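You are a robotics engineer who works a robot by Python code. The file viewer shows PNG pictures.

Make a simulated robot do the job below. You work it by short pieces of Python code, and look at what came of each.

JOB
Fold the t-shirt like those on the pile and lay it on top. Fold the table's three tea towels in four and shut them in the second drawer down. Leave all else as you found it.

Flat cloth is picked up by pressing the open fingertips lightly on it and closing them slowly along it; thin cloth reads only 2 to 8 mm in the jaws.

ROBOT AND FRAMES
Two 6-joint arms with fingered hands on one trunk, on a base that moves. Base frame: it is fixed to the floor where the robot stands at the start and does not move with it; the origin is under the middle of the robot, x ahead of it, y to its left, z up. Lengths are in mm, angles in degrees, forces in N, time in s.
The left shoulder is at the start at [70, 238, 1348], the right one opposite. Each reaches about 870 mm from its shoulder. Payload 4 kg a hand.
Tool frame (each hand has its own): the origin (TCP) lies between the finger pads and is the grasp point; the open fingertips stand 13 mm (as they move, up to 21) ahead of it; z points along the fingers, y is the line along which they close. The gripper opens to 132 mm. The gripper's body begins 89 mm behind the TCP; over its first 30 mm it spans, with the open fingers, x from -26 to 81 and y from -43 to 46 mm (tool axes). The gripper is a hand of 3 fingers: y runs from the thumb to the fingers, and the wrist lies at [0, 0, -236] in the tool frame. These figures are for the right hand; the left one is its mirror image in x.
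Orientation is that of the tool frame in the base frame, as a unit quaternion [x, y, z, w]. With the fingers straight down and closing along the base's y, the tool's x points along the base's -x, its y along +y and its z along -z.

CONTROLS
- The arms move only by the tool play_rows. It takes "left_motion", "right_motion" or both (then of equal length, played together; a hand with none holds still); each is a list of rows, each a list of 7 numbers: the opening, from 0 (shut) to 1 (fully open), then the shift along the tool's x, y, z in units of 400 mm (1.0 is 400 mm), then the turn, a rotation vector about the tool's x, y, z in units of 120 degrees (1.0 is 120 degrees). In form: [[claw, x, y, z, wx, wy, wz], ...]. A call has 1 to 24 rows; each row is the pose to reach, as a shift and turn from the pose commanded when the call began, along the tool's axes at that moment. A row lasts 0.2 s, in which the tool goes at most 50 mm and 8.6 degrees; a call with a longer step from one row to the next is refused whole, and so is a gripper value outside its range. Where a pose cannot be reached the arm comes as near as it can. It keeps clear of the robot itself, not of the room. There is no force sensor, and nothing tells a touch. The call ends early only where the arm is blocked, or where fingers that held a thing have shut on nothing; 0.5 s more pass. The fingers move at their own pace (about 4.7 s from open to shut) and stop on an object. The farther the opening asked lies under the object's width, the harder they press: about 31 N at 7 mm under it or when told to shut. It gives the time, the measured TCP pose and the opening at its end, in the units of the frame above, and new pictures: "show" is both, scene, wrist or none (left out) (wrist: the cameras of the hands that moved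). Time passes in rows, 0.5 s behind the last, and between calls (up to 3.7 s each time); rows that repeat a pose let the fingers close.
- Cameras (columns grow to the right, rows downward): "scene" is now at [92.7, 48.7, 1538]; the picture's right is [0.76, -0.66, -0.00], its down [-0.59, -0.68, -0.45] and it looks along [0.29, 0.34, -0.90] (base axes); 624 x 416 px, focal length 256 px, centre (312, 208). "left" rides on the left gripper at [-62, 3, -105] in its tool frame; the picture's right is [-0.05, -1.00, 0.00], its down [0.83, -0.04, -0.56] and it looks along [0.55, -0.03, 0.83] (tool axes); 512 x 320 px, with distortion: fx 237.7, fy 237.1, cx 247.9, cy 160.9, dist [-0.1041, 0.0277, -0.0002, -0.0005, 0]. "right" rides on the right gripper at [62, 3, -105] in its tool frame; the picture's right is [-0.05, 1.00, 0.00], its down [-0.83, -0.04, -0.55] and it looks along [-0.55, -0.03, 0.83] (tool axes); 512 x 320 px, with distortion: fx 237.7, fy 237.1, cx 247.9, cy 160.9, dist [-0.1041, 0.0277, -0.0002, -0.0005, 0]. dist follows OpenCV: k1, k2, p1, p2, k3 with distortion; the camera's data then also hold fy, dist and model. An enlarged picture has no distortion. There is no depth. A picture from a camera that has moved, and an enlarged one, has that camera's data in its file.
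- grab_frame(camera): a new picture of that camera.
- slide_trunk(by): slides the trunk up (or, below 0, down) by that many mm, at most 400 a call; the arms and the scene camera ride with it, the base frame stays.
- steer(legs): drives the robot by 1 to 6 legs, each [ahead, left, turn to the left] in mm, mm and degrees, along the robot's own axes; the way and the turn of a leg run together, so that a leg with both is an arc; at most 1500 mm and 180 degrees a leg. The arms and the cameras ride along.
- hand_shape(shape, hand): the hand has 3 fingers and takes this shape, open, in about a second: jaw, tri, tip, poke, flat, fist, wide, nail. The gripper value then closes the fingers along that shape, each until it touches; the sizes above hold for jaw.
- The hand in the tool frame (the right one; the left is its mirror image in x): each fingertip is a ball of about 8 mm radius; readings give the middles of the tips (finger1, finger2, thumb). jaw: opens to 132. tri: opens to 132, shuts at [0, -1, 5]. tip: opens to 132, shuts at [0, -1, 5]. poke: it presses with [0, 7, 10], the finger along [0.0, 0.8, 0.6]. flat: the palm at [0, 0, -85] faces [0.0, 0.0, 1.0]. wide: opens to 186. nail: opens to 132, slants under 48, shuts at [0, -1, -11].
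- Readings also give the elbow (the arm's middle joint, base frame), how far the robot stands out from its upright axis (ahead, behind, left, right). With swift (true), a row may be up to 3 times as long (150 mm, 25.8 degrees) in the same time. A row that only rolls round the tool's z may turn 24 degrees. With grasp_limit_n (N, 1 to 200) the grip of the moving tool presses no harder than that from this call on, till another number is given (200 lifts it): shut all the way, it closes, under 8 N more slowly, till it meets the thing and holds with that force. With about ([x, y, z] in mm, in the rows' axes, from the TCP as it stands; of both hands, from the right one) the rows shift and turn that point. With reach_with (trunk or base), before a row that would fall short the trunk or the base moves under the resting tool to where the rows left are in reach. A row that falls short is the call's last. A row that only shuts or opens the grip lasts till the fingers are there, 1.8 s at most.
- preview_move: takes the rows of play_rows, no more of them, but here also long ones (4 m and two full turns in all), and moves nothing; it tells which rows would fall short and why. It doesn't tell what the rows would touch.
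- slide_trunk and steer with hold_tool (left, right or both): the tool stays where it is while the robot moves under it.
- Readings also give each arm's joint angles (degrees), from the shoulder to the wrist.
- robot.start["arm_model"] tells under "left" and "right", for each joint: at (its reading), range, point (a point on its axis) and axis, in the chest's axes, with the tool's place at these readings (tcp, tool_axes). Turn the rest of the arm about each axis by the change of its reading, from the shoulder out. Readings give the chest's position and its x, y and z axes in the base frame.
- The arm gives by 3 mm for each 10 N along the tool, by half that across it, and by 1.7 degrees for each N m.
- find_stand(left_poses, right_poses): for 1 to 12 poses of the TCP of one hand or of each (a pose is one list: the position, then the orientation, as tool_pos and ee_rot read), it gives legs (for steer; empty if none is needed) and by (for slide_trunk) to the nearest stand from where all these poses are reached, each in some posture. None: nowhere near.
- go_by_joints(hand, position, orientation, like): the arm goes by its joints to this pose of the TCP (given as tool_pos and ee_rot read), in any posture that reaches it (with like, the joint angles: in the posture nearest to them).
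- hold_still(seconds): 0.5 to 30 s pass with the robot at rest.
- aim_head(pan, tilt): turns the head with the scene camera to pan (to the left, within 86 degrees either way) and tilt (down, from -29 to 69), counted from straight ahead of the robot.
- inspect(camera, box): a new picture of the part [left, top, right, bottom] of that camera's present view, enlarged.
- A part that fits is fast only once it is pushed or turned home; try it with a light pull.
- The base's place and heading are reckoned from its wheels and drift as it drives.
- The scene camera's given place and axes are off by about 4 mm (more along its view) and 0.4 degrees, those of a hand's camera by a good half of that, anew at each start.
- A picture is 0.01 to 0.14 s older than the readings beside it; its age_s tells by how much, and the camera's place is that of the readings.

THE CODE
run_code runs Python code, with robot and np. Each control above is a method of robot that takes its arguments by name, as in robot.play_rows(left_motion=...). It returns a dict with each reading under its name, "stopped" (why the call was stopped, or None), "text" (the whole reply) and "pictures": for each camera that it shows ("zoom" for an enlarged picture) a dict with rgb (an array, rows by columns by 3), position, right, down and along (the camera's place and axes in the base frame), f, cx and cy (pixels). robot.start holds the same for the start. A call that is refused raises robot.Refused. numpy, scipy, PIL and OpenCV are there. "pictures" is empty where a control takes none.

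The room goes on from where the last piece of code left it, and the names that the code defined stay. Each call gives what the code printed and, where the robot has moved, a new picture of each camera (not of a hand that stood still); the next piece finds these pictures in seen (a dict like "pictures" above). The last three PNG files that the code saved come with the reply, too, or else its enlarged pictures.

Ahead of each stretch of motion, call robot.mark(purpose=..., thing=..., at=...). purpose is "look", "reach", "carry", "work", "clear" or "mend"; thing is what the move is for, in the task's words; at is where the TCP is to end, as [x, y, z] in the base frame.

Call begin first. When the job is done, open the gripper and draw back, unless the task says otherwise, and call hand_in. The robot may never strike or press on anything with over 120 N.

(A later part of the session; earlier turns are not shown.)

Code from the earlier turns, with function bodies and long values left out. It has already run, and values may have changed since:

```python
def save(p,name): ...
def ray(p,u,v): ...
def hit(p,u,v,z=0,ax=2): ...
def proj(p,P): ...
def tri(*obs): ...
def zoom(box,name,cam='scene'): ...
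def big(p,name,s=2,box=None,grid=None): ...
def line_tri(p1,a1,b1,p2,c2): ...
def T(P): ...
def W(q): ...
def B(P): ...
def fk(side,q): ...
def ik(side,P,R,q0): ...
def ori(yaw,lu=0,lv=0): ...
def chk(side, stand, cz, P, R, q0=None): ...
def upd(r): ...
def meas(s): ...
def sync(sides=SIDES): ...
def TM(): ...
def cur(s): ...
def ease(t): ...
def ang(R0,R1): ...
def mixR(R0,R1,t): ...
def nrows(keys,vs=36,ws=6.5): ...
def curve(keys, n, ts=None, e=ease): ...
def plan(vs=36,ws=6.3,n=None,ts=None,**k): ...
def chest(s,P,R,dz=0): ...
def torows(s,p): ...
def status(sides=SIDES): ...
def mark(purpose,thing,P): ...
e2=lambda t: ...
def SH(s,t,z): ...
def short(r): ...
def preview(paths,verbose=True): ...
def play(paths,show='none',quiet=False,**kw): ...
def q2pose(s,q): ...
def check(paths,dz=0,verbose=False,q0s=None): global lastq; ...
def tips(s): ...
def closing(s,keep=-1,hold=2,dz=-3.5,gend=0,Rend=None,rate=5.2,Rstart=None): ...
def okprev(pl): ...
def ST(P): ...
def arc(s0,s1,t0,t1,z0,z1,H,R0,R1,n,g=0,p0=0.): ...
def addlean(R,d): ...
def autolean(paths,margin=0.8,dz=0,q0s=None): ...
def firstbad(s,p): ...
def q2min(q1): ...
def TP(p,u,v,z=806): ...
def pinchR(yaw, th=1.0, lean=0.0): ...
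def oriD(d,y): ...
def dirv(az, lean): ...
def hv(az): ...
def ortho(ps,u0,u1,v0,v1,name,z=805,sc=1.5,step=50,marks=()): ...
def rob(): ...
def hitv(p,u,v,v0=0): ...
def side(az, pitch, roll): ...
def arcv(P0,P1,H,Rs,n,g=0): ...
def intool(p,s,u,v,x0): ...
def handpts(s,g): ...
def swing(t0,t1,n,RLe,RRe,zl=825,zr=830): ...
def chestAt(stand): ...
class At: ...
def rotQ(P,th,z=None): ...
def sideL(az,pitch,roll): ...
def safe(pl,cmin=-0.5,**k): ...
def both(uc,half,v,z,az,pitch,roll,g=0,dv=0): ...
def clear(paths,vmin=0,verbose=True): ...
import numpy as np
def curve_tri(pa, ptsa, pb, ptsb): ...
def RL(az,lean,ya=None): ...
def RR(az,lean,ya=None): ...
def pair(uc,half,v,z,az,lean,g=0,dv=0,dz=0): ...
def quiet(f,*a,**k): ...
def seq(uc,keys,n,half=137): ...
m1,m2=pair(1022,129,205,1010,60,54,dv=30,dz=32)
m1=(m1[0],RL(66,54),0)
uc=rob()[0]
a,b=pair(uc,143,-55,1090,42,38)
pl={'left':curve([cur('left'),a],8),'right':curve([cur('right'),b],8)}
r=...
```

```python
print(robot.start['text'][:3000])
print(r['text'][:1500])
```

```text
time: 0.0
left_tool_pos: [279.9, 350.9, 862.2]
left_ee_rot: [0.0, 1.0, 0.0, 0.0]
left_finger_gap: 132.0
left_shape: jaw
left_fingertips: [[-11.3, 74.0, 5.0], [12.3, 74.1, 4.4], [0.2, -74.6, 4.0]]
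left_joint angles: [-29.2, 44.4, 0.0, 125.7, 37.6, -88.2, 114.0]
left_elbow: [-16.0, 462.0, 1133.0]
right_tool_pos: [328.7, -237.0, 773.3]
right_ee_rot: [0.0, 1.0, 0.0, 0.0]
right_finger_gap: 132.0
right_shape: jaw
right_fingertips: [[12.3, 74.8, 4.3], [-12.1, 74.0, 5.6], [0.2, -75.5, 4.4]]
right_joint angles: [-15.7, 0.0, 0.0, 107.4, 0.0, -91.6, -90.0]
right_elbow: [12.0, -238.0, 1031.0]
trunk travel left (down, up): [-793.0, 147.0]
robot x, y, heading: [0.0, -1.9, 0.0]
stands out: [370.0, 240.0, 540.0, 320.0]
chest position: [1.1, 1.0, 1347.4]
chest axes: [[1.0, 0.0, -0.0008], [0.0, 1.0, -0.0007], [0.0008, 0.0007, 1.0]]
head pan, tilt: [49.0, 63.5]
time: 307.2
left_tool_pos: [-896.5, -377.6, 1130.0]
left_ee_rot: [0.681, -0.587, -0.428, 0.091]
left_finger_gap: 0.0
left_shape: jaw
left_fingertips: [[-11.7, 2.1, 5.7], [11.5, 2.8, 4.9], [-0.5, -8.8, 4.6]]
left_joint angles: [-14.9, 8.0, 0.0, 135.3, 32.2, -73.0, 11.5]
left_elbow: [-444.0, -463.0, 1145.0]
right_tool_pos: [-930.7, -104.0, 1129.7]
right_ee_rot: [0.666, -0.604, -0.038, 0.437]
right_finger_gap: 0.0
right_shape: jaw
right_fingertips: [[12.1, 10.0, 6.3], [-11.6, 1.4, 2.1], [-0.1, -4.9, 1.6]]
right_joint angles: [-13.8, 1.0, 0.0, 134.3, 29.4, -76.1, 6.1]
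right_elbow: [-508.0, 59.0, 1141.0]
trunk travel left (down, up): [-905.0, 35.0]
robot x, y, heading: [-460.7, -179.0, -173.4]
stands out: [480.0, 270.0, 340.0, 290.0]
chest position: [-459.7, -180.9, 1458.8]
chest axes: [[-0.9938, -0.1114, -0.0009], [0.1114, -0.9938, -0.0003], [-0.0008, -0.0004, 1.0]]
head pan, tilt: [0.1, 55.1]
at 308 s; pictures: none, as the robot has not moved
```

```python
r=upd(robot.steer(legs=[[-230,0,0]])); sync(); print(r['stopped'],rob()); status()
zq2=zoom([200,190,425,340],'zq2.png','scene')
```

```text
None (np.float64(792.6118925578139), np.float64(-618.1824483928511), np.float64(-0.08014881607905977))
left at [ 645.9 -161.1 1130.9] off [0. 0. 0.] ang 0.0 gap 0.0 tips [[-11.7, 2.1, 5.7], [11.5, 2.8, 4.9], [-0.5, -8.8, 4.6]] q [-15.0, 8.0, 0.0, 135.4, 32.1, -73.0, 11.5]
right at [ 921.5 -158.3 1130.5] off [0. 0. 0.] ang 0.0 gap 0.0 tips [[12.1, 10.0, 6.3], [-11.6, 1.4, 2.1], [-0.1, -4.9, 1.6]] q [-13.8, 1.0, 0.0, 134.4, 29.5, -76.1, 6.1]
t 311.2 chest z 1458.8
at 312 s; pictures: scene, right, left, zq2.png
```

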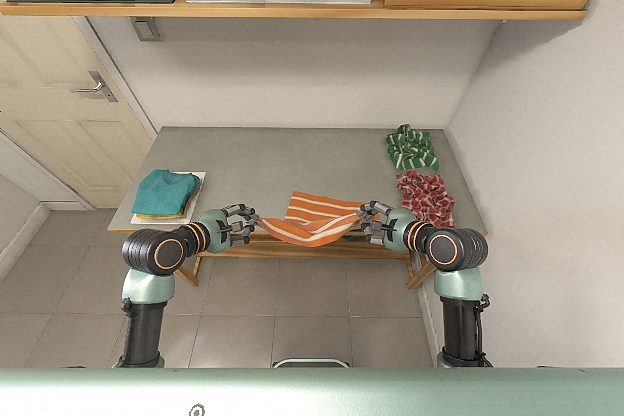

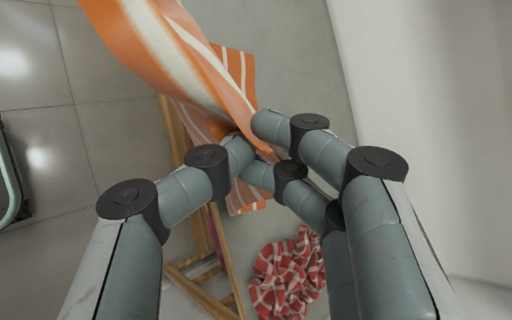

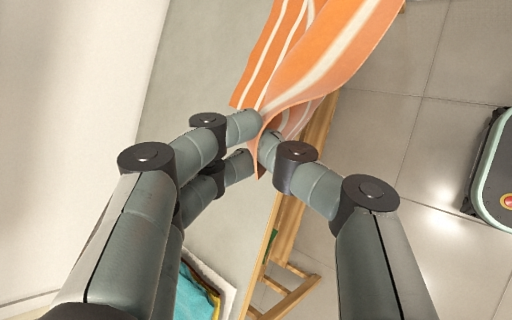

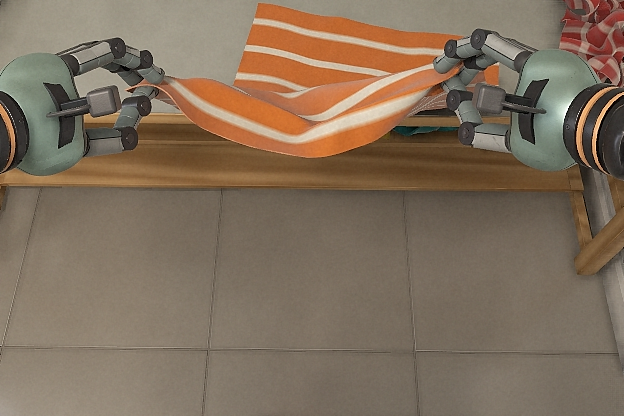

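```python
zq2=zoom([265,170,400,260],'zq2.png','scene')
ps=robot.grab_frame(camera='scene')['pictures']['scene']
ortho(zq2,600,1150,-100,300,'o.png',z=804,sc=2)
z1=zoom([100,0,400,230],'z1.png','right')
```

```text
at 312 s; pictures: zq2.png, o.png, z1.png
```

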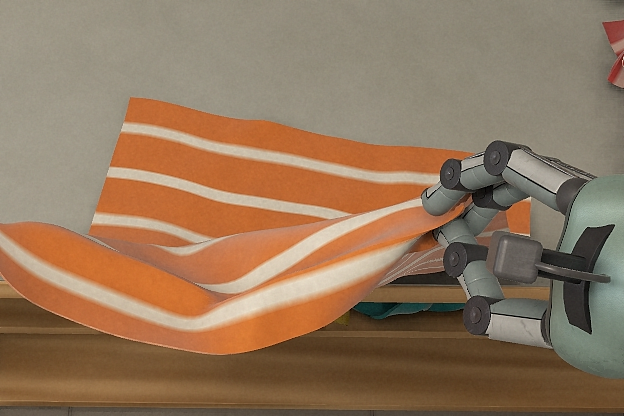

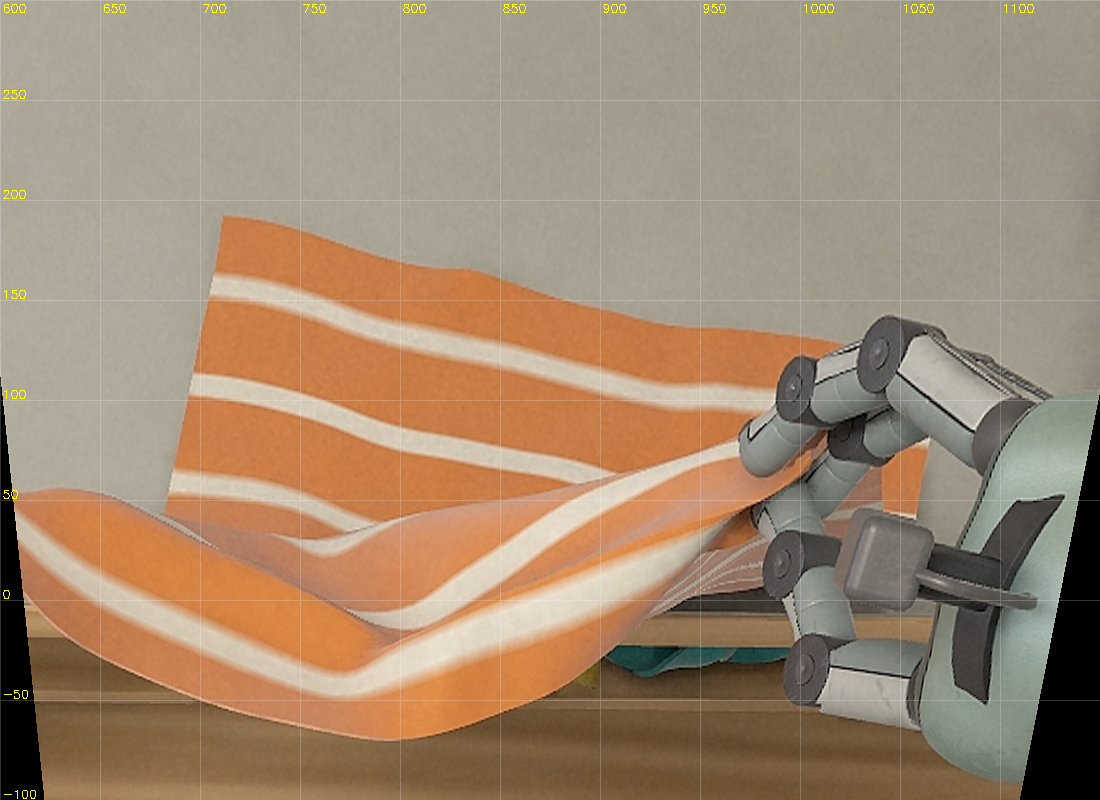

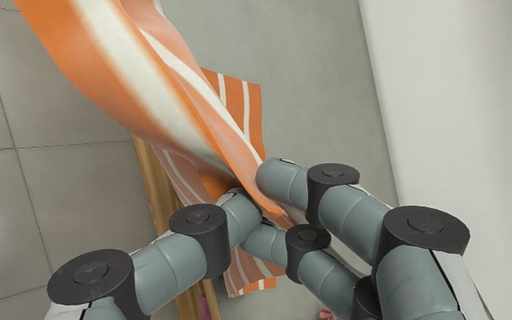

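```python
uc=rob()[0]-5
res=[]
for v in (-120,-170,-220,-270):
  for z in (1200,1250,1300,1350):
    for az,lean in ((45,65),(35,70),(25,70),(35,85),(20,85),(30,55)):
        a,b=pair(uc,152,v,z,az,lean)
        pl={'left':curve([cur('left'),a],8)}
        ok,s=quiet(check,pl)
        if ok: res.append((round(np.hypot(v,z-802)),v,z,az,lean,s.strip()[10:]))
res.sort(reverse=True)
for x in res[:14]: print(x)
```

```text
(574, -170, 1350, 30, 55, 'rr 0.0@2 body 21.5@0 step 34 3.2 min [-13.  12. 136.  36. -79.  16.] max [ 21.  49. 140.  86. -75.  49.]')
(574, -170, 1350, 25, 70, 'rr 0.0@3 body 23.3@0 step 34 5.7 min [-13.  14. 133.  38. -73.  17.] max [  3.  71. 138. 111. -42.  43.]')
(561, -120, 1350, 45, 65, 'rr 0.0@7 body 20.6@0 step 34 3.1 min [-13.  11. 136.  35. -75.  16.] max [ 15.  42. 140.  66. -70.  55.]')
(561, -120, 1350, 35, 85, 'rr 0.0@4 body 23.8@0 step 34 8.3 min [-13.  15. 129.  39. -71.  19.] max [ -0.  52. 135.  99. -35.  47.]')
(561, -120, 1350, 35, 70, 'rr 0.0@7 body 22.1@0 step 34 4.9 min [-13.  13. 131.  37. -73.  17.] max [ 12.  48. 137.  84. -58.  50.]')
(561, -120, 1350, 30, 55, 'rr 0.0@7 body 21.1@0 step 34 3.2 min [-12.  12. 126.  36. -92.  16.] max [ 28.  33. 137.  78. -75.  43.]')
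(561, -120, 1350, 25, 70, 'rr 0.0@7 body 23.0@0 step 34 5.7 min [-12.  14. 123.  38. -74.  17.] max [ 17.  44. 136.  95. -66.  41.]')
(526, -170, 1300, 35, 85, 'rr 0.0@2 body 23.8@0 step 26 8.3 min [-21.  15. 134.  39. -70.  10.] max [-14.  69. 136. 134. -15.  41.]')
(526, -170, 1300, 35, 70, 'rr 0.0@7 body 22.2@0 step 26 4.9 min [-14.  13. 136.  37. -72.  16.] max [-10.  78. 139.  93. -22.  48.]')
(526, -170, 1300, 30, 55, 'rr 0.0@7 body 21.2@0 step 26 3.2 min [-13.  12. 136.  36. -77.  15.] max [ 11.  49. 139.  82. -73.  43.]')
(526, -170, 1300, 25, 70, 'rr 0.0@4 body 23.1@0 step 26 5.7 min [-13.  14. 131.  38. -73.  17.] max [ -3.  63. 136. 106. -44.  37.]')
(512, -120, 1300, 45, 65, 'rr 0.0@7 body 20.4@0 step 27 3.1 min [-13.  11. 136.  35. -73.  15.] max [  6.  39. 138.  63. -64.  48.]')
(512, -120, 1300, 35, 85, 'rr 0.0@4 body 23.5@0 step 27 8.3 min [-13.  14. 126.  39. -71.  18.] max [ -5.  45. 135. 100. -38.  38.]')
(512, -120, 1300, 35, 70, 'rr 0.0@7 body 21.9@0 step 27 4.9 min [-13.  13. 129.  37. -73.  16.] max [  4.  45. 135.  82. -55.  42.]')
at 312 s; pictures: none, as the robot has not moved
```

```python
uc=785
a,b=pair(uc,152,-135,1365,42,62)
pl={'left':curve([cur('left'),a],9),'right':curve([cur('right'),b],9)}
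if safe(pl):
    r=play(pl,grasp_limit_n=12); status()
    zq2=zoom([170,100,455,290],'zq2.png','scene')
```

```text
left n 9 err 0.0@8 body 20.5@0 step 33 2.5 min [-13.  11. 136.  35. -76.  15.] max [ 19.  47. 141.  73. -72.  56.]
right n 9 err 0.0@3 body 12.1@0 step 33 2.5 min [-12.   3. 136.  31. -84.   9.] max [ 21.  36. 141.  68. -78.  55.]
clear {'left': (364.7, 0, 0), 'right': (305.1, 8, 'shelf/wall', 13)}
left at [ 633.2 -132.9 1364.8] off [ 0.2  2.1 -0.2] ang 0.2 gap 0.0 tips [[-11.7, 2.1, 5.7], [11.5, 2.8, 4.9], [-0.5, -8.8, 4.6]] q [19.1, 47.0, 0.0, 138.3, 73.3, -72.5, 56.3]
right at [ 937.6 -132.3 1364.5] off [ 0.6  2.7 -0.5] ang 0.1 gap 0.0 tips [[12.1, 10.0, 6.3], [-11.6, 1.4, 2.1], [0.6, -3.5, 1.9]] q [21.1, 37.3, 0.0, 138.7, 68.3, -80.5, 55.0]
t 314.4 chest z 1458.8
left at [ 633.2 -132.9 1364.8] off [ 0.2  2.1 -0.2] ang 0.2 gap 0.0 tips [[-11.7, 2.1, 5.7], [11.5, 2.8, 4.9], [-0.5, -8.8, 4.6]] q [19.1, 47.0, 0.0, 138.3, 73.3, -72.5, 56.3]
right at [ 937.6 -132.3 1364.5] off [ 0.6  2.7 -0.5] ang 0.1 gap 0.0 tips [[12.1, 10.0, 6.3], [-11.6, 1.4, 2.1], [0.6, -3.5, 1.9]] q [21.1, 37.3, 0.0, 138.7, 68.3, -80.5, 55.0]
t 314.4 chest z 1458.8
at 315 s; pictures: scene, right, left, zq2.png
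```

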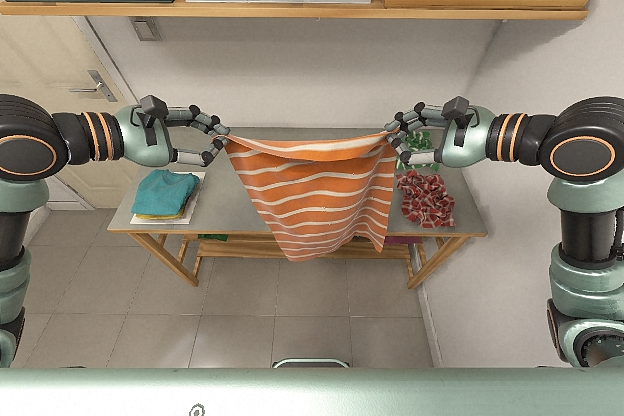

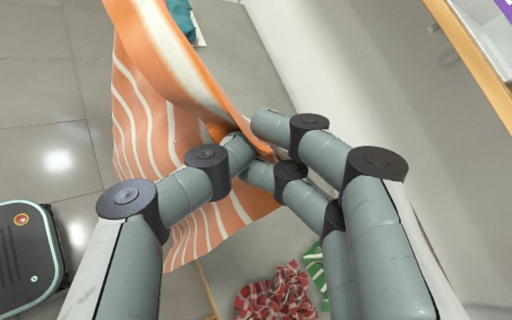

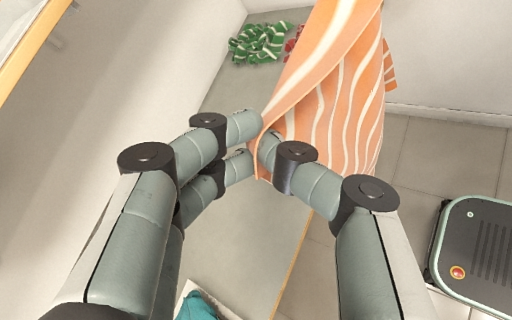

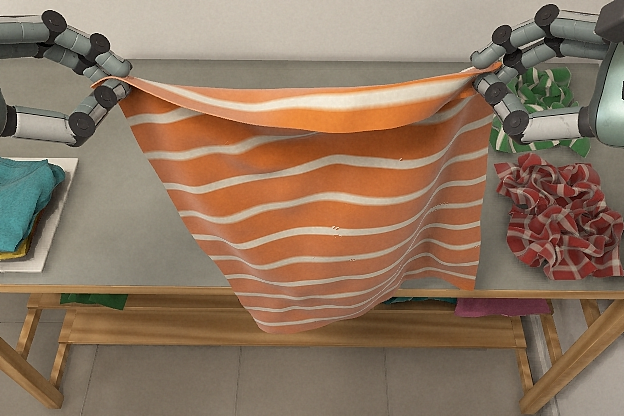

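```python
z2=zoom([355,105,430,155],'z2.png','scene')
z1=zoom([170,70,330,190],'z1.png','right')
z3=zoom([60,0,300,280],'z3.png','right')
```

```text
at 317 s; pictures: z2.png, z1.png, z3.png
```

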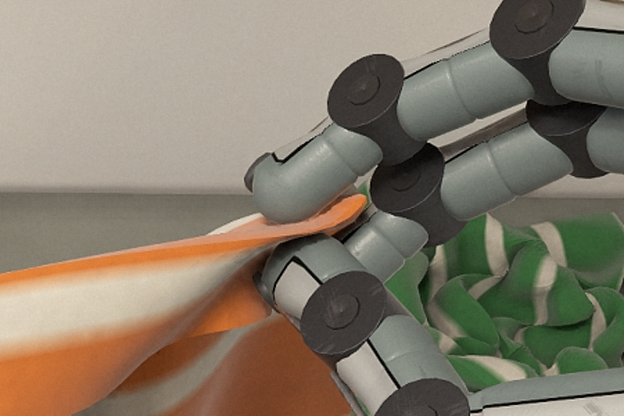

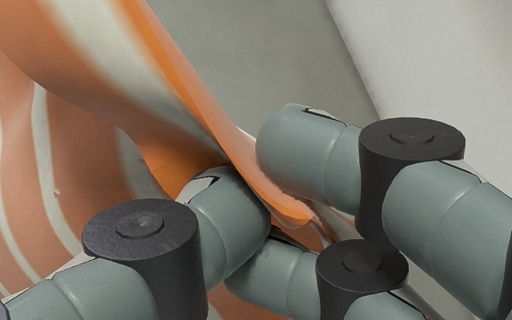

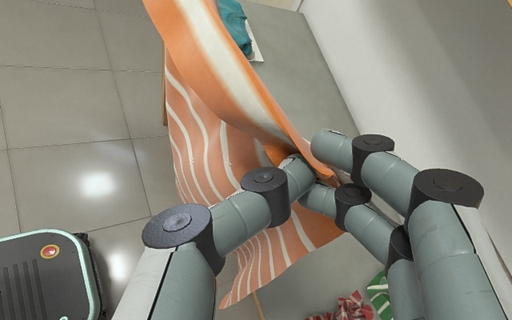

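```python
P,e=tri((zq2,475,290),(z3,345,231)); print(T(P),e)
P,e=tri((zq2,262,330),(z3,165,91)); print(T(P),e)
uc=790
a,b=pair(uc,157,-125,975,52,48,dz=-11)
m1,m2=pair(787,156,-140,1200,46,58,dz=-8)
pl={'left':curve([cur('left'),m1,a],14),'right':curve([cur('right'),m2,b],14)}
print(safe(pl))
with At((792,-300,0,1459)):
    for nm,keys in [('drag',[(190,975,52,48),(430,960,60,56)]),('back',[(430,960,60,56),(200,1000,54,50),(-20,900,50,45),(0,825,52,52)])]:
        pl2=seq(790,keys,20,half=157); print(nm); check(pl2); clear(pl2)
```

```text
[ 914.9 -307.1 1476.3] [85.4502365865558, 85.4502365865558]
[ 721.2 -178.4 1109.7] [49.94785177915449, 49.94785177915439]
left n 14 err 0.0@8 body 16.3@13 step 34 2.1 min [-13.   7. 108.  38. -69.  -7.] max [ 15.  49. 139.  72. -58.  55.]
right n 14 err 0.0@12 body 14.3@13 step 36 2.1 min [-13.   5. 104.  38. -79. -10.] max [ 18.  37. 140.  66. -55.  53.]
clear {'left': (205.0, 13, 0), 'right': (186.7, 13, 1)}
True
drag
left n 20 err 0.0@0 body 12.1@14 step 15 0.7 min [-10.   2.  43.  38. -56. -30.] max [ 32.   6. 104.  53. -34.  -8.]
right n 20 err 0.0@10 body 11.5@14 step 15 0.7 min [-10.   1.  43.  37. -56. -29.] max [ 32.   5. 104.  51. -34.  -9.]
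clear {'left': (142.0, 19, 2), 'right': (142.0, 19, 2)}
back
left n 20 err 0.0@4 body 12.2@2 step 43 2.3 min [-45.   2.  52.  37. -57. -59.] max [ 27.   9. 121.  80. -30.  -5.]
right n 20 err 0.0@4 body 11.5@2 step 43 2.3 min [-45.   2.  53.  36. -57. -58.] max [ 27.   7. 121.  79. -30.  -5.]
clear {'left': (7.9, 19, 2), 'right': (7.9, 19, 2)}
at 317 s; pictures: scene
```

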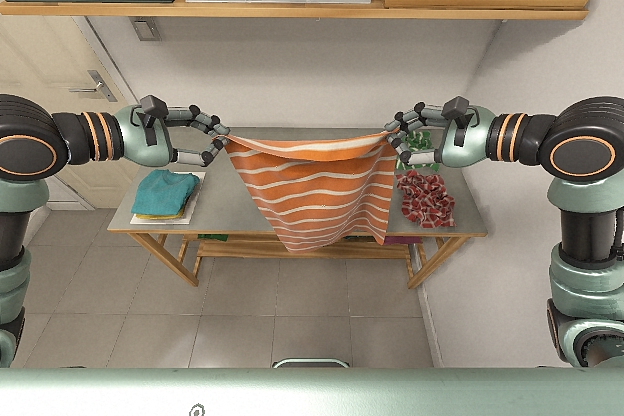

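```python
mark('work','orange tea towel: draw it flat over the table edge',np.array([633,200,975.]))
r=play(pl,grasp_limit_n=12)
if not r['bad']:
    r=upd(robot.steer(legs=[[316,0,0]])); sync(); print(r['stopped'],rob()); status()
    zq2=zoom([200,190,425,340],'zq2.png','scene')
```

```text
left at [ 632.5 -123.7  985.1] off [-0.5  1.3 -0.9] ang 0.2 gap 0.0 tips [[-11.7, 2.1, 5.7], [11.5, 2.8, 4.9], [-0.5, -8.8, 4.6]] q [-11.4, 6.9, 0.0, 107.5, 37.5, -58.2, -6.6]
right at [ 946.5 -123.4  963.2] off [-0.5  1.6 -0.8] ang 0.4 gap 0.0 tips [[12.1, 10.0, 6.3], [-11.8, 0.9, 1.9], [0.1, -5.0, 1.9]] q [-11.0, 5.3, 0.0, 103.2, 38.5, -55.4, -10.2]
t 321.4 chest z 1458.8
None (np.float64(790.7962826291699), np.float64(-308.09640620361137), np.float64(0.41985118392094023))
left at [627.7 183.  985.5] off [0. 0. 0.] ang 0.0 gap 0.0 tips [[-11.7, 2.1, 5.7], [11.5, 2.8, 4.9], [-0.5, -8.8, 4.6]] q [-11.4, 6.9, 0.0, 107.6, 37.5, -58.2, -6.5]
right at [941.3 185.4 963.3] off [0. 0. 0.] ang 0.0 gap 0.0 tips [[12.1, 10.0, 6.3], [-11.5, -0.5, 1.3], [0.1, -5.0, 1.9]] q [-11.1, 5.3, 0.0, 103.2, 38.5, -55.4, -10.2]
t 324.5 chest z 1458.8
at 325 s; pictures: scene, right, left, zq2.png
```

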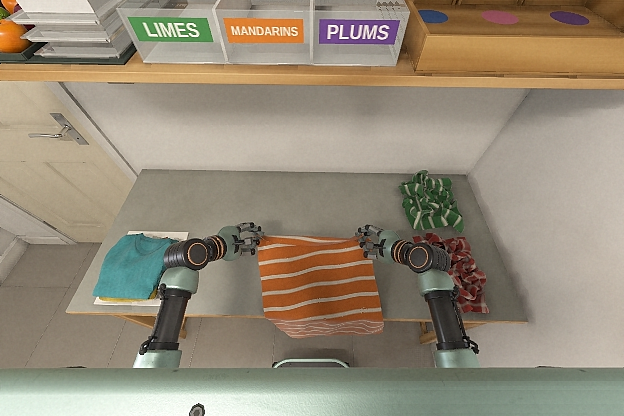

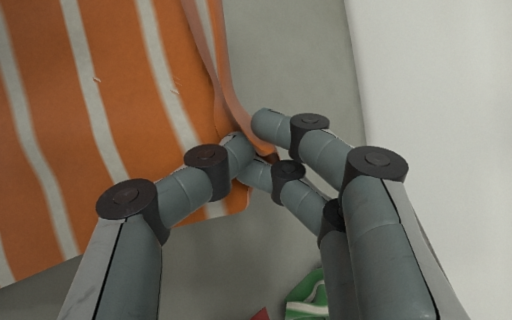

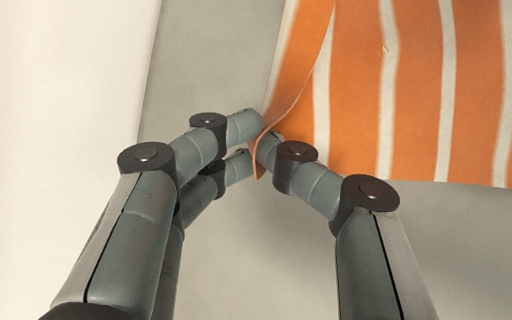

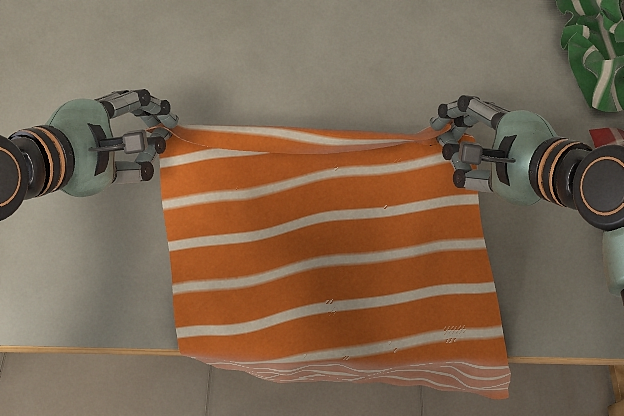

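```python
a,b=pair(786,156,346,950,58,55,dv=-24)
pl={'left':curve([cur('left'),a],9),'right':curve([cur('right'),b],9)}
print([int(np.linalg.norm(x[0]-y[0])) for x,y in zip(pl['left'],pl['right'])])
if safe(pl):
    r=play(pl,grasp_limit_n=12)
    zq2=zoom([215,190,425,345],'zq2.png','scene')
    ortho(zq2,550,1050,-100,450,'o.png',z=804,sc=1.6)
```

```text
[314, 313, 313, 313, 313, 314, 314, 315, 315]
left n 9 err 0.0@1 body 12.2@8 step 26 1.2 min [ -9.   3.  59.  38. -57. -23.] max [ 21.   7. 105.  48. -40.  -7.]
right n 9 err 0.0@3 body 11.7@8 step 19 1.3 min [-10.   2.  74.  39. -55. -18.] max [ 10.   5. 101.  44. -42. -11.]
clear {'left': (132.1, 8, 2), 'right': (132.1, 8, 2)}
left at [630.3 369.4 950.6] off [ 0.3 -0.6  0.6] ang 0.3 gap 0.0 tips [[-11.7, 2.1, 5.7], [11.5, 2.8, 4.9], [-0.5, -8.8, 4.6]] q [19.8, 2.6, 0.0, 60.7, 47.8, -39.6, -23.0]
right at [941.6 321.3 950.1] off [-0.4 -0.7  0.1] ang 0.2 gap 0.0 tips [[12.1, 10.0, 6.3], [-12.1, 1.0, 1.8], [0.1, -5.0, 1.9]] q [9.3, 2.5, 0.0, 75.0, 43.6, -41.7, -17.5]
t 329.7 chest z 1458.8
at 331 s; pictures: scene, right, left, zq2.png, o.png
```

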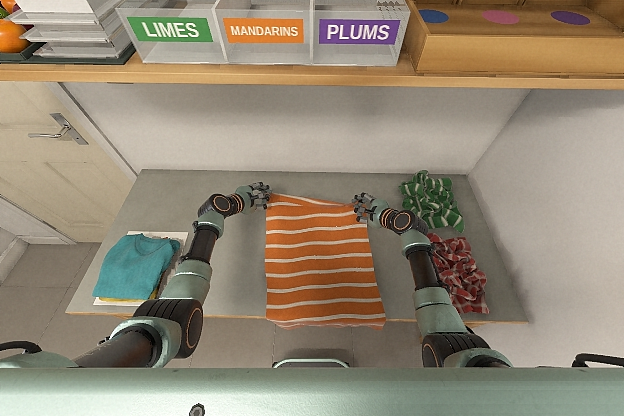

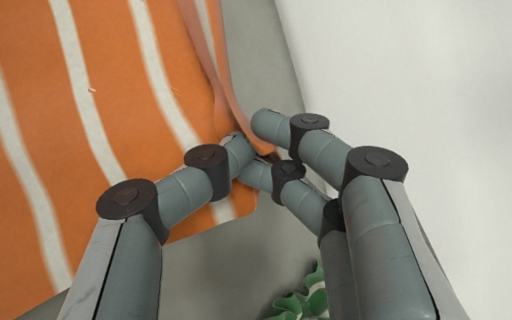

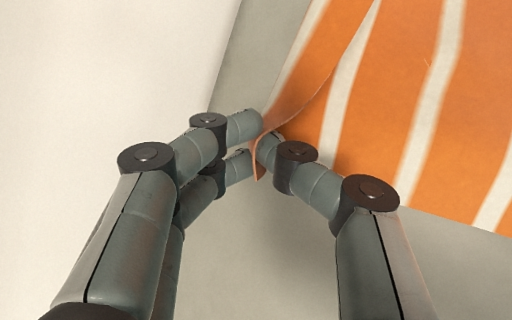

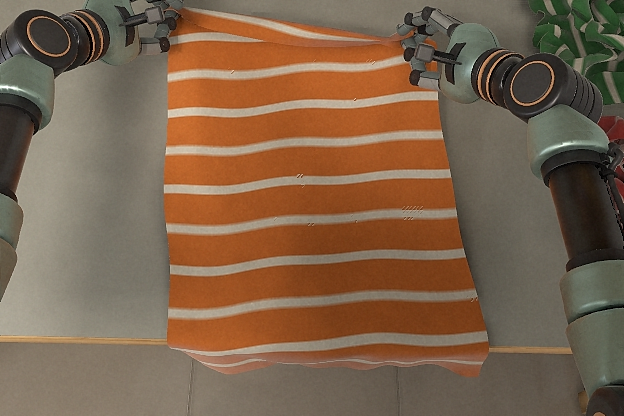

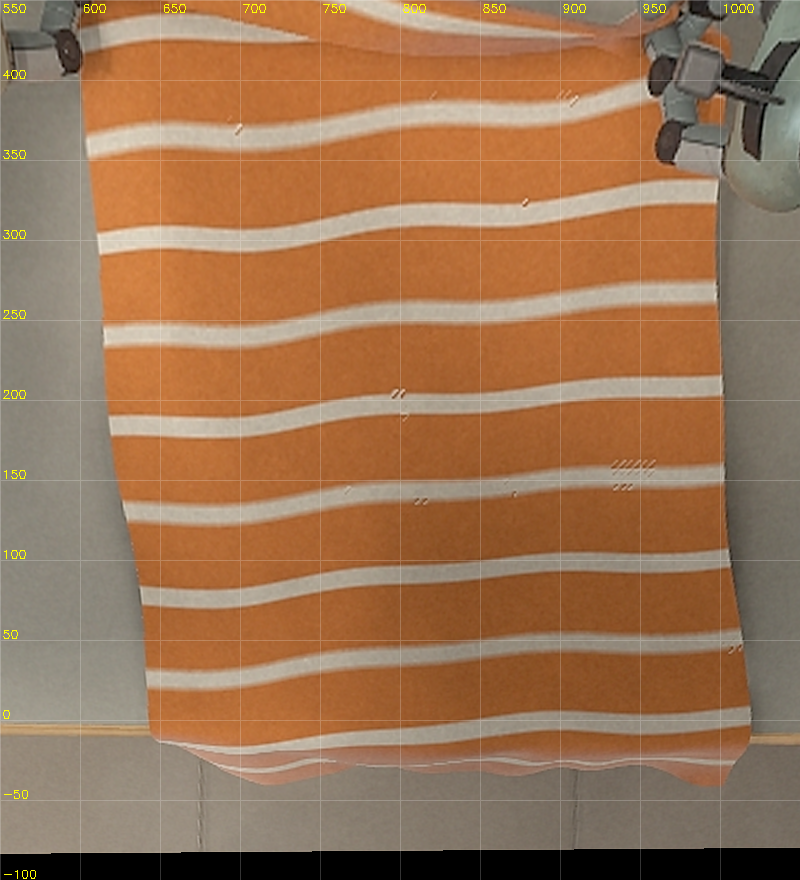

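```python
a=(np.array([657,437,940.]),RL(60,58),0); b=(np.array([966,362,940.]),RR(58,55),0)
pl={'left':curve([cur('left'),a],5),'right':curve([cur('right'),b],5)}
print([int(np.linalg.norm(x[0]-y[0])) for x,y in zip(pl['left'],pl['right'])])
if safe(pl):
    r=play(pl,grasp_limit_n=12)
    zq2=zoom([215,190,425,345],'zq2.png','scene')
    zq3=zoom([255,285,400,345],'zq3.png','scene')
    ortho(zq2,550,1050,-100,450,'o.png',z=804,sc=1.6)
```

```text
[315, 316, 316, 317, 317]
left n 5 err 0.0@2 body 12.3@0 step 18 0.9 min [ 23.  -1.  16.  49. -38. -58.] max [ 44.   2.  56.  78. -25. -25.]
right n 5 err 0.0@2 body 12.2@0 step 12 0.0 min [ 11.   3.  60.  45. -41. -25.] max [ 19.   5.  73.  51. -39. -18.]
clear {'left': (122.0, 4, 2), 'right': (122.1, 4, 2)}
left at [656.9 438.4 939.7] off [-0.1  1.4 -0.3] ang 0.2 gap 0.0 tips [[-11.7, 2.1, 5.7], [11.5, 2.8, 4.9], [-0.5, -8.8, 4.6]] q [43.4, -0.6, 0.0, 17.5, 75.8, -25.7, -55.8]
right at [965.6 362.1 940.3] off [-0.4  0.1  0.3] ang 0.2 gap 0.0 tips [[12.1, 10.0, 6.3], [-11.5, -0.6, 2.0], [0.1, -5.0, 1.9]] q [18.3, 4.9, 0.0, 61.0, 51.2, -39.3, -24.8]
t 332.9 chest z 1458.8
at 334 s; pictures: scene, right, left, zq2.png, zq3.png, o.png
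```

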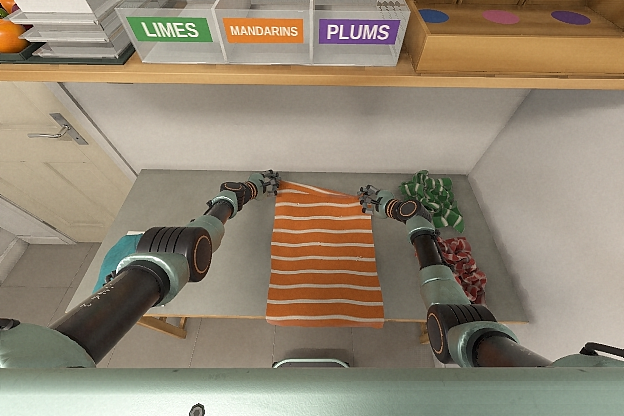

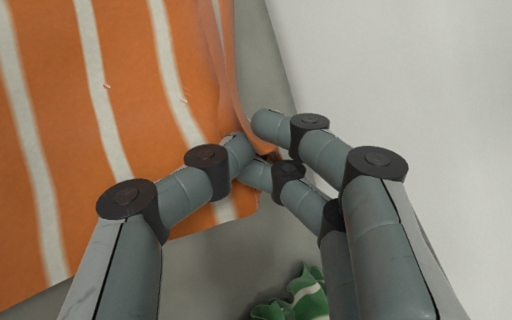

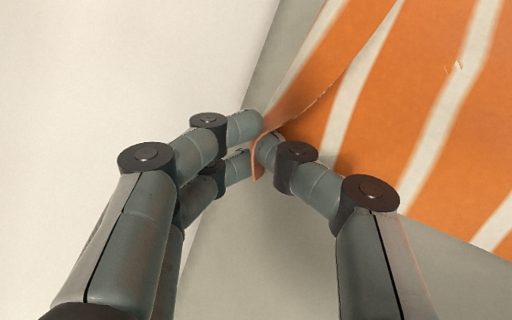

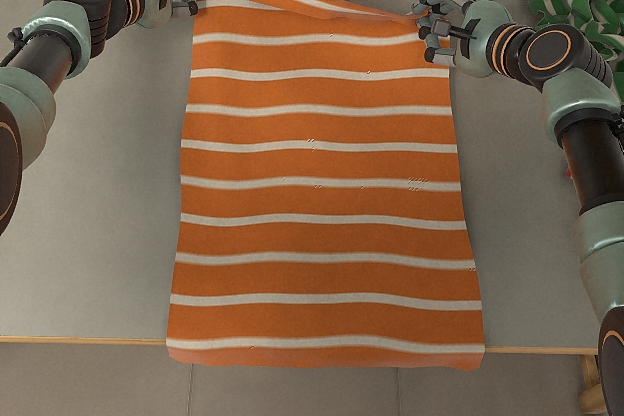

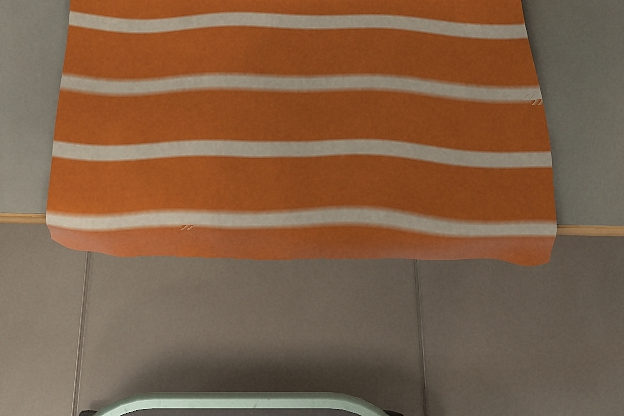

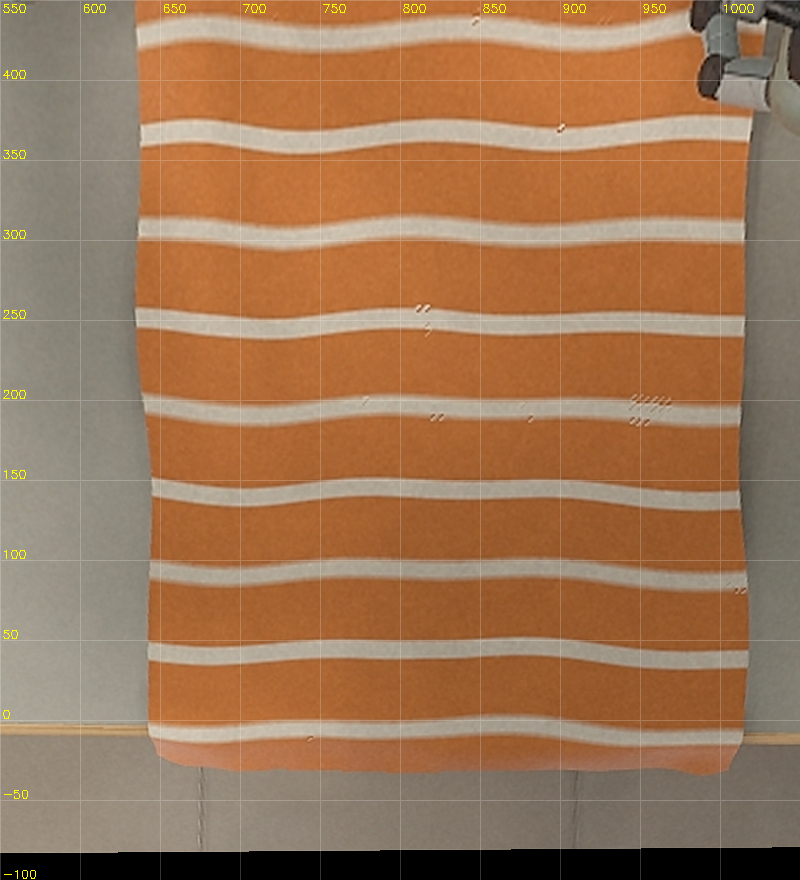

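```python
kl=[cur('left'),(np.array([659,300,1005.]),RL(57,55),0),(np.array([660,110,990.]),RL(52,52),0),(np.array([661,-12,880.]),RL(50,52),0)]
kr=[cur('right'),(np.array([970,278,985.]),RR(57,55),0),(np.array([975,125,968.]),RR(54,52),0),(np.array([977,18,872.]),RR(52,50),0)]
pl={'left':curve(kl,19),'right':curve(kr,19)}
print([int(np.linalg.norm(x[0]-y[0])) for x,y in zip(pl['left'],pl['right'])])
print([np.round(x[0]).tolist() for x in pl['left']])
if safe(pl):
    mark('work','orange tea towel: first fold',np.array([660,-20,825.]))
    r=play(pl,grasp_limit_n=12)
    zq2=zoom([215,200,425,345],'zq2.png','scene')
    ortho(zq2,550,1100,-100,350,'o.png',z=808,sc=1.6)
```

```text
[317, 316, 316, 315, 315, 315, 315, 315, 315, 315, 315, 316, 316, 317, 317, 317, 317, 317, 317]
[[657.0, 424.0, 950.0], [658.0, 407.0, 962.0], [658.0, 387.0, 975.0], [658.0, 364.0, 988.0], [659.0, 339.0, 998.0], [659.0, 311.0, 1004.0], [659.0, 281.0, 1005.0], [659.0, 248.0, 1004.0], [659.0, 214.0, 1002.0], [660.0, 179.0, 999.0], [660.0, 146.0, 995.0], [660.0, 116.0, 991.0], [660.0, 90.0, 984.0], [660.0, 66.0, 970.0], [660.0, 45.0, 952.0], [661.0, 26.0, 932.0], [661.0, 10.0, 912.0], [661.0, -2.0, 894.0], [661.0, -12.0, 880.0]]
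left n 19 err 0.0@5 body 8.8@3 step 35 0.9 min [-40.  -1.  38.  35. -54. -43.] max [ 33.   3. 119.  64. -30.  -8.]
right n 19 err 0.0@5 body 14.6@0 step 27 0.7 min [-36.   5.  66.  45. -48. -37.] max [ 16.  15. 112.  66. -32.  -8.]
clear {'left': (64.3, 18, 2), 'right': (54.3, 18, 2)}
left at [661.7 -11.8 879.7] off [ 0.7  0.2 -0.3] ang 0.1 gap 0.0 tips [[-11.7, 2.1, 5.7], [11.5, 2.8, 4.9], [-0.5, -8.8, 4.6]] q [-39.9, 2.2, 0.0, 103.1, 63.4, -35.1, -42.8]
right at [976.8  18.9 872.6] off [-0.2  0.9  0.6] ang 0.2 gap 0.0 tips [[12.1, 10.0, 6.3], [-12.2, 0.5, 2.9], [-0.6, -4.7, 2.1]] q [-35.7, 11.9, 0.0, 100.4, 65.6, -32.6, -36.5]
t 338.9 chest z 1458.8
at 339 s; pictures: scene, right, left, zq2.png, o.png
```

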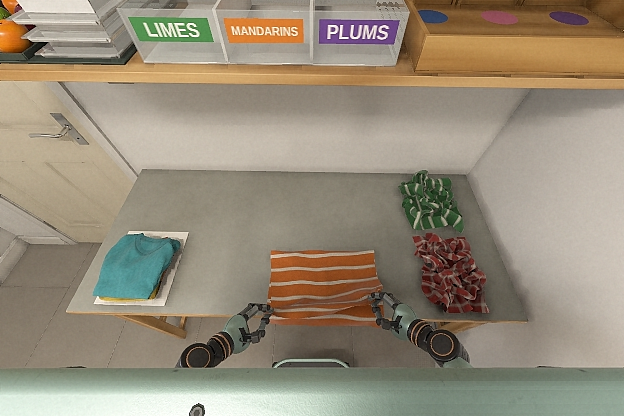

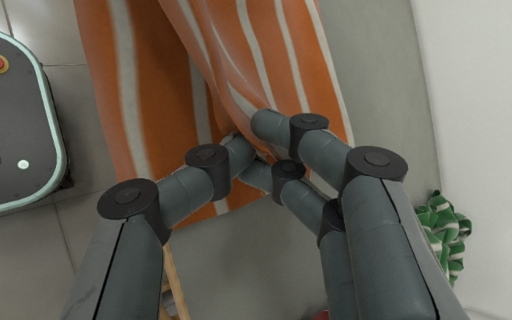

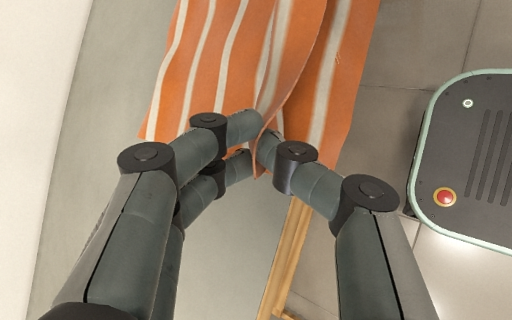

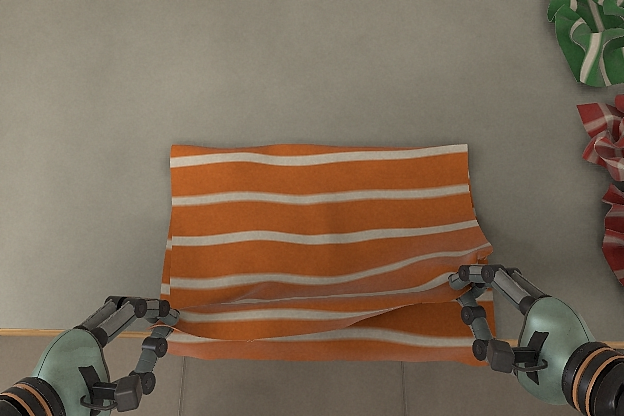

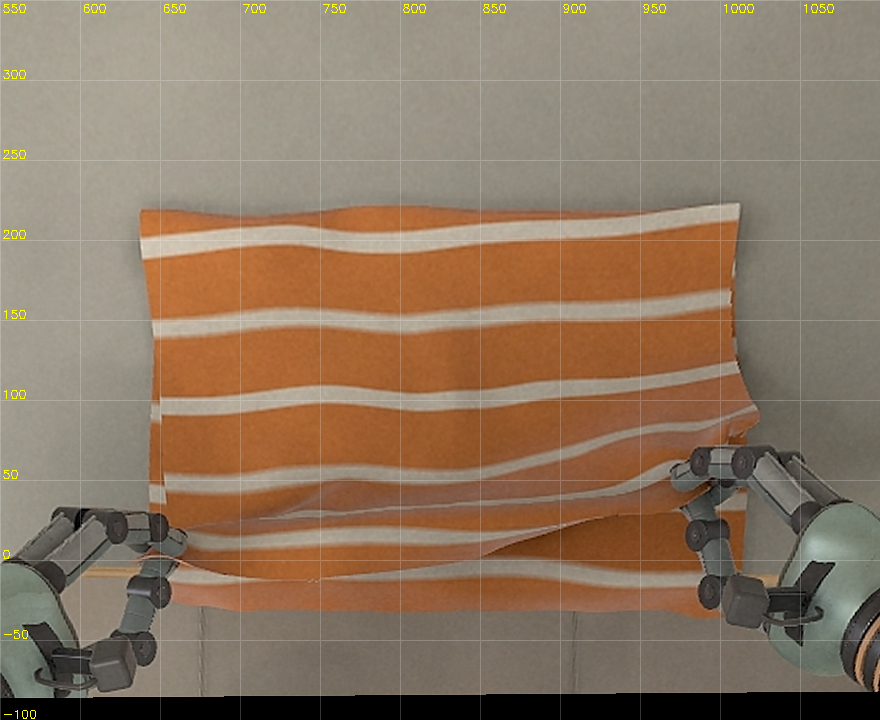

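```python
kl=[cur('left'),(np.array([659,110,985.]),RL(53,52),0),(np.array([657,262,1052.]),RL(56,55),0)]
kr=[cur('right'),(np.array([976,125,955.]),RR(54,52),0),(np.array([974,258,1005.]),RR(56,55),0)]
kl2=[kl[-1],(np.array([658,165,955.]),RL(53,54),0),(np.array([659,45,852.]),RL(50,54),0)]
kr2=[kr[-1],(np.array([975,185,935.]),RR(54,54),0),(np.array([976,82,852.]),RR(52,52),0)]
pl={'left':curve(kl,12)+curve(kl2,13),'right':curve(kr,12)+curve(kr2,13)}
print([int(np.linalg.norm(x[0]-y[0])) for x,y in zip(pl['left'],pl['right'])])
pa={s:pl[s][:12] for s in pl}; pb={s:pl[s][12:] for s in pl}
if check(pl) and safe(pa):
    mark('mend','orange tea towel: re-lay the first fold',np.array([660,-20,825.]))
    r=play(pa,grasp_limit_n=12)
    if not r['bad']:
        zq1=zoom([215,200,425,345],'zq1.png','scene')
        r=play(pb,grasp_limit_n=12)
    zq2=zoom([215,200,425,345],'zq2.png','scene')
    ortho(zq2,550,1100,-100,350,'o.png',z=808,sc=1.6)
```

```text
[317, 317, 317, 318, 318, 318, 319, 319, 319, 320, 320, 320, 320, 319, 319, 318, 318, 318, 318, 318, 318, 318, 318, 318, 319]
left n 25 err 0.0@6 body 9.9@11 step 33 0.8 min [-39.   1.  91.  33. -59. -46.] max [ -0.   3. 116.  69. -35.  -2.]
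right n 25 err 0.0@7 body 19.3@24 step 28 0.7 min [-35.  10.  89.  45. -50. -40.] max [ -2.  13. 108.  69. -34.  -6.]
left n 12 err 0.0@6 body 9.9@11 step 33 0.8 min [-39.   1. 104.  33. -59. -38.] max [ -0.   2. 116.  60. -36.  -2.]
right n 12 err 0.0@7 body 19.5@11 step 28 0.7 min [-35.  10.  97.  45. -50. -33.] max [ -2.  13. 108.  63. -34.  -6.]
clear {'left': (75.5, 0, 2), 'right': (64.7, 0, 2)}
left at [ 657.6  262.  1052.1] off [ 0.6 -0.   0.1] ang 0.2 gap 0.0 tips [[-11.7, 2.1, 5.7], [11.5, 2.8, 4.9], [-0.5, -8.8, 4.6]] q [-0.6, 0.5, 0.0, 105.1, 33.2, -59.1, -1.9]
right at [ 973.3  258.4 1005.5] off [-0.7  0.4  0.5] ang 0.3 gap 0.0 tips [[12.1, 10.0, 6.3], [-12.2, 0.5, 2.9], [-0.6, -4.7, 2.1]] q [-2.4, 10.3, 0.0, 97.9, 44.6, -50.7, -5.9]
t 342.7 chest z 1458.8
left at [659.8  45.6 852.6] off [0.8 0.6 0.6] ang 0.3 gap 0.0 tips [[-11.7, 2.1, 5.7], [11.5, 2.8, 4.9], [-0.5, -8.8, 4.6]] q [-28.7, 2.4, 0.0, 91.2, 68.3, -34.8, -45.8]
right at [975.2  82.8 852.6] off [-0.8  0.8  0.6] ang 0.3 gap 0.0 tips [[12.1, 10.0, 6.3], [-12.2, 0.5, 2.9], [-0.6, -4.7, 2.1]] q [-23.9, 10.1, 0.0, 89.0, 68.5, -34.7, -39.6]
t 346.7 chest z 1458.8
at 347 s; pictures: scene, right, left, zq1.png, zq2.png, o.png
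```

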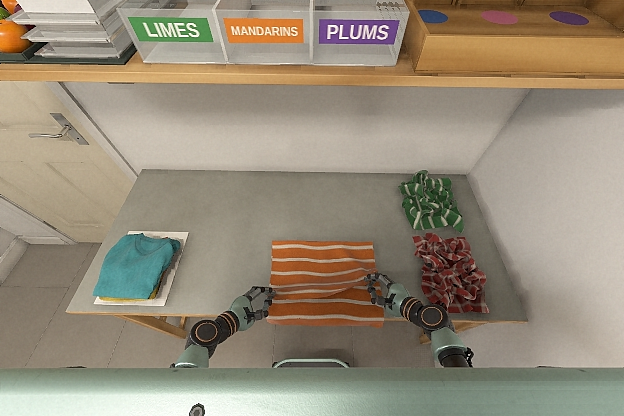

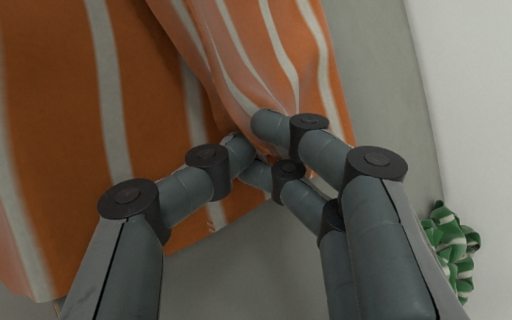

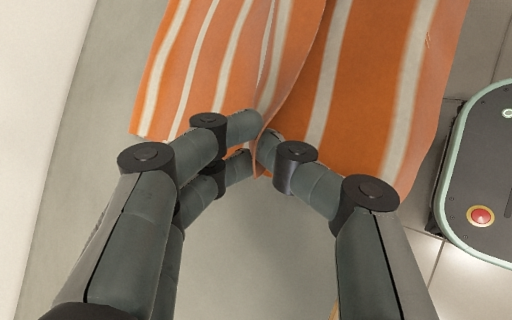

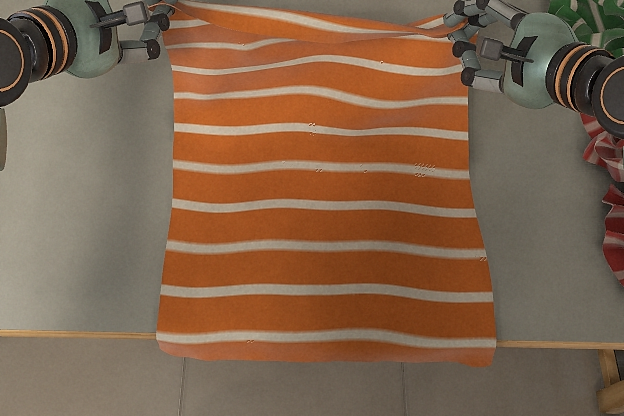

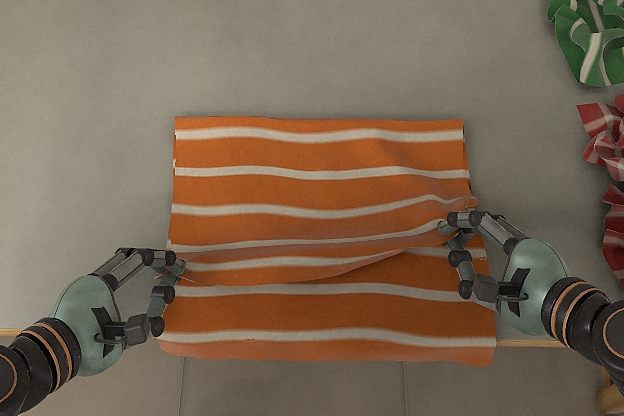

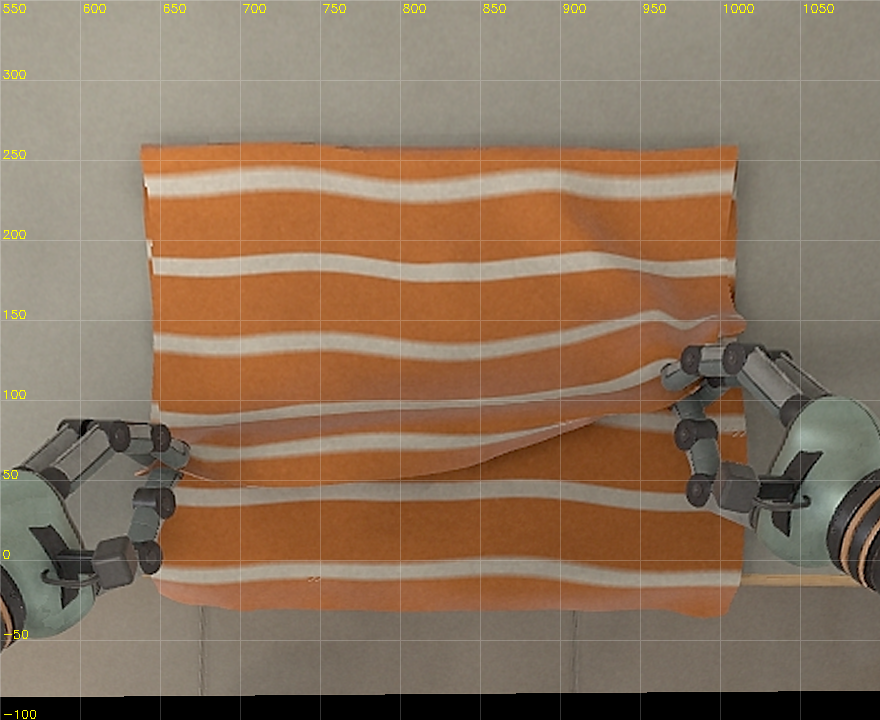

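```python
kl=[cur('left'),(np.array([659,5,831.]),RL(50,56),0),(np.array([659,-23,823.]),RL(50,58),0)]
kr=[cur('right'),(np.array([976,42,834.]),RR(52,54),0),(np.array([977,14,828.]),RR(52,56),0)]
pl={'left':curve(kl,6),'right':curve(kr,6)}
if safe(pl):
    mark('work','orange tea towel: first fold',np.array([659,-23,823.]))
    r=play(pl,grasp_limit_n=12)
    zq2=zoom([235,225,405,340],'zq2.png','scene')
    ortho(zq2,550,1100,-100,350,'o.png',z=808,sc=1.6)
    z1=zoom([150,60,370,230],'z1.png','right')
```

```text
left n 6 err 0.0@2 body 12.0@0 step 15 1.1 min [-34.   3.  83.  72. -34. -72.] max [-29.   3.  90.  96. -33. -49.]
right n 6 err 0.0@2 body 19.2@1 step 15 1.1 min [-31.  10.  84.  72. -34. -65.] max [-25.  10.  88.  95. -32. -43.]
clear {'left': (10.5, 4, 0), 'right': (10.5, 5, 2)}
left at [659.6 -23.1 823.4] off [ 0.6 -0.1  0.4] ang 0.2 gap 0.0 tips [[-11.7, 2.1, 5.7], [11.5, 2.8, 4.9], [-0.5, -8.8, 4.6]] q [-34.2, 3.2, 0.0, 83.6, 95.0, -33.7, -71.3]
right at [976.8  14.7 828.2] off [-0.2  0.7  0.2] ang 0.3 gap 0.0 tips [[12.1, 10.0, 6.3], [-12.2, 0.5, 2.9], [-0.6, -4.7, 2.1]] q [-31.0, 10.6, 0.0, 84.0, 94.3, -31.9, -64.3]
t 348.5 chest z 1458.8
at 348 s; pictures: scene, right, left, zq2.png, o.png, z1.png
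```

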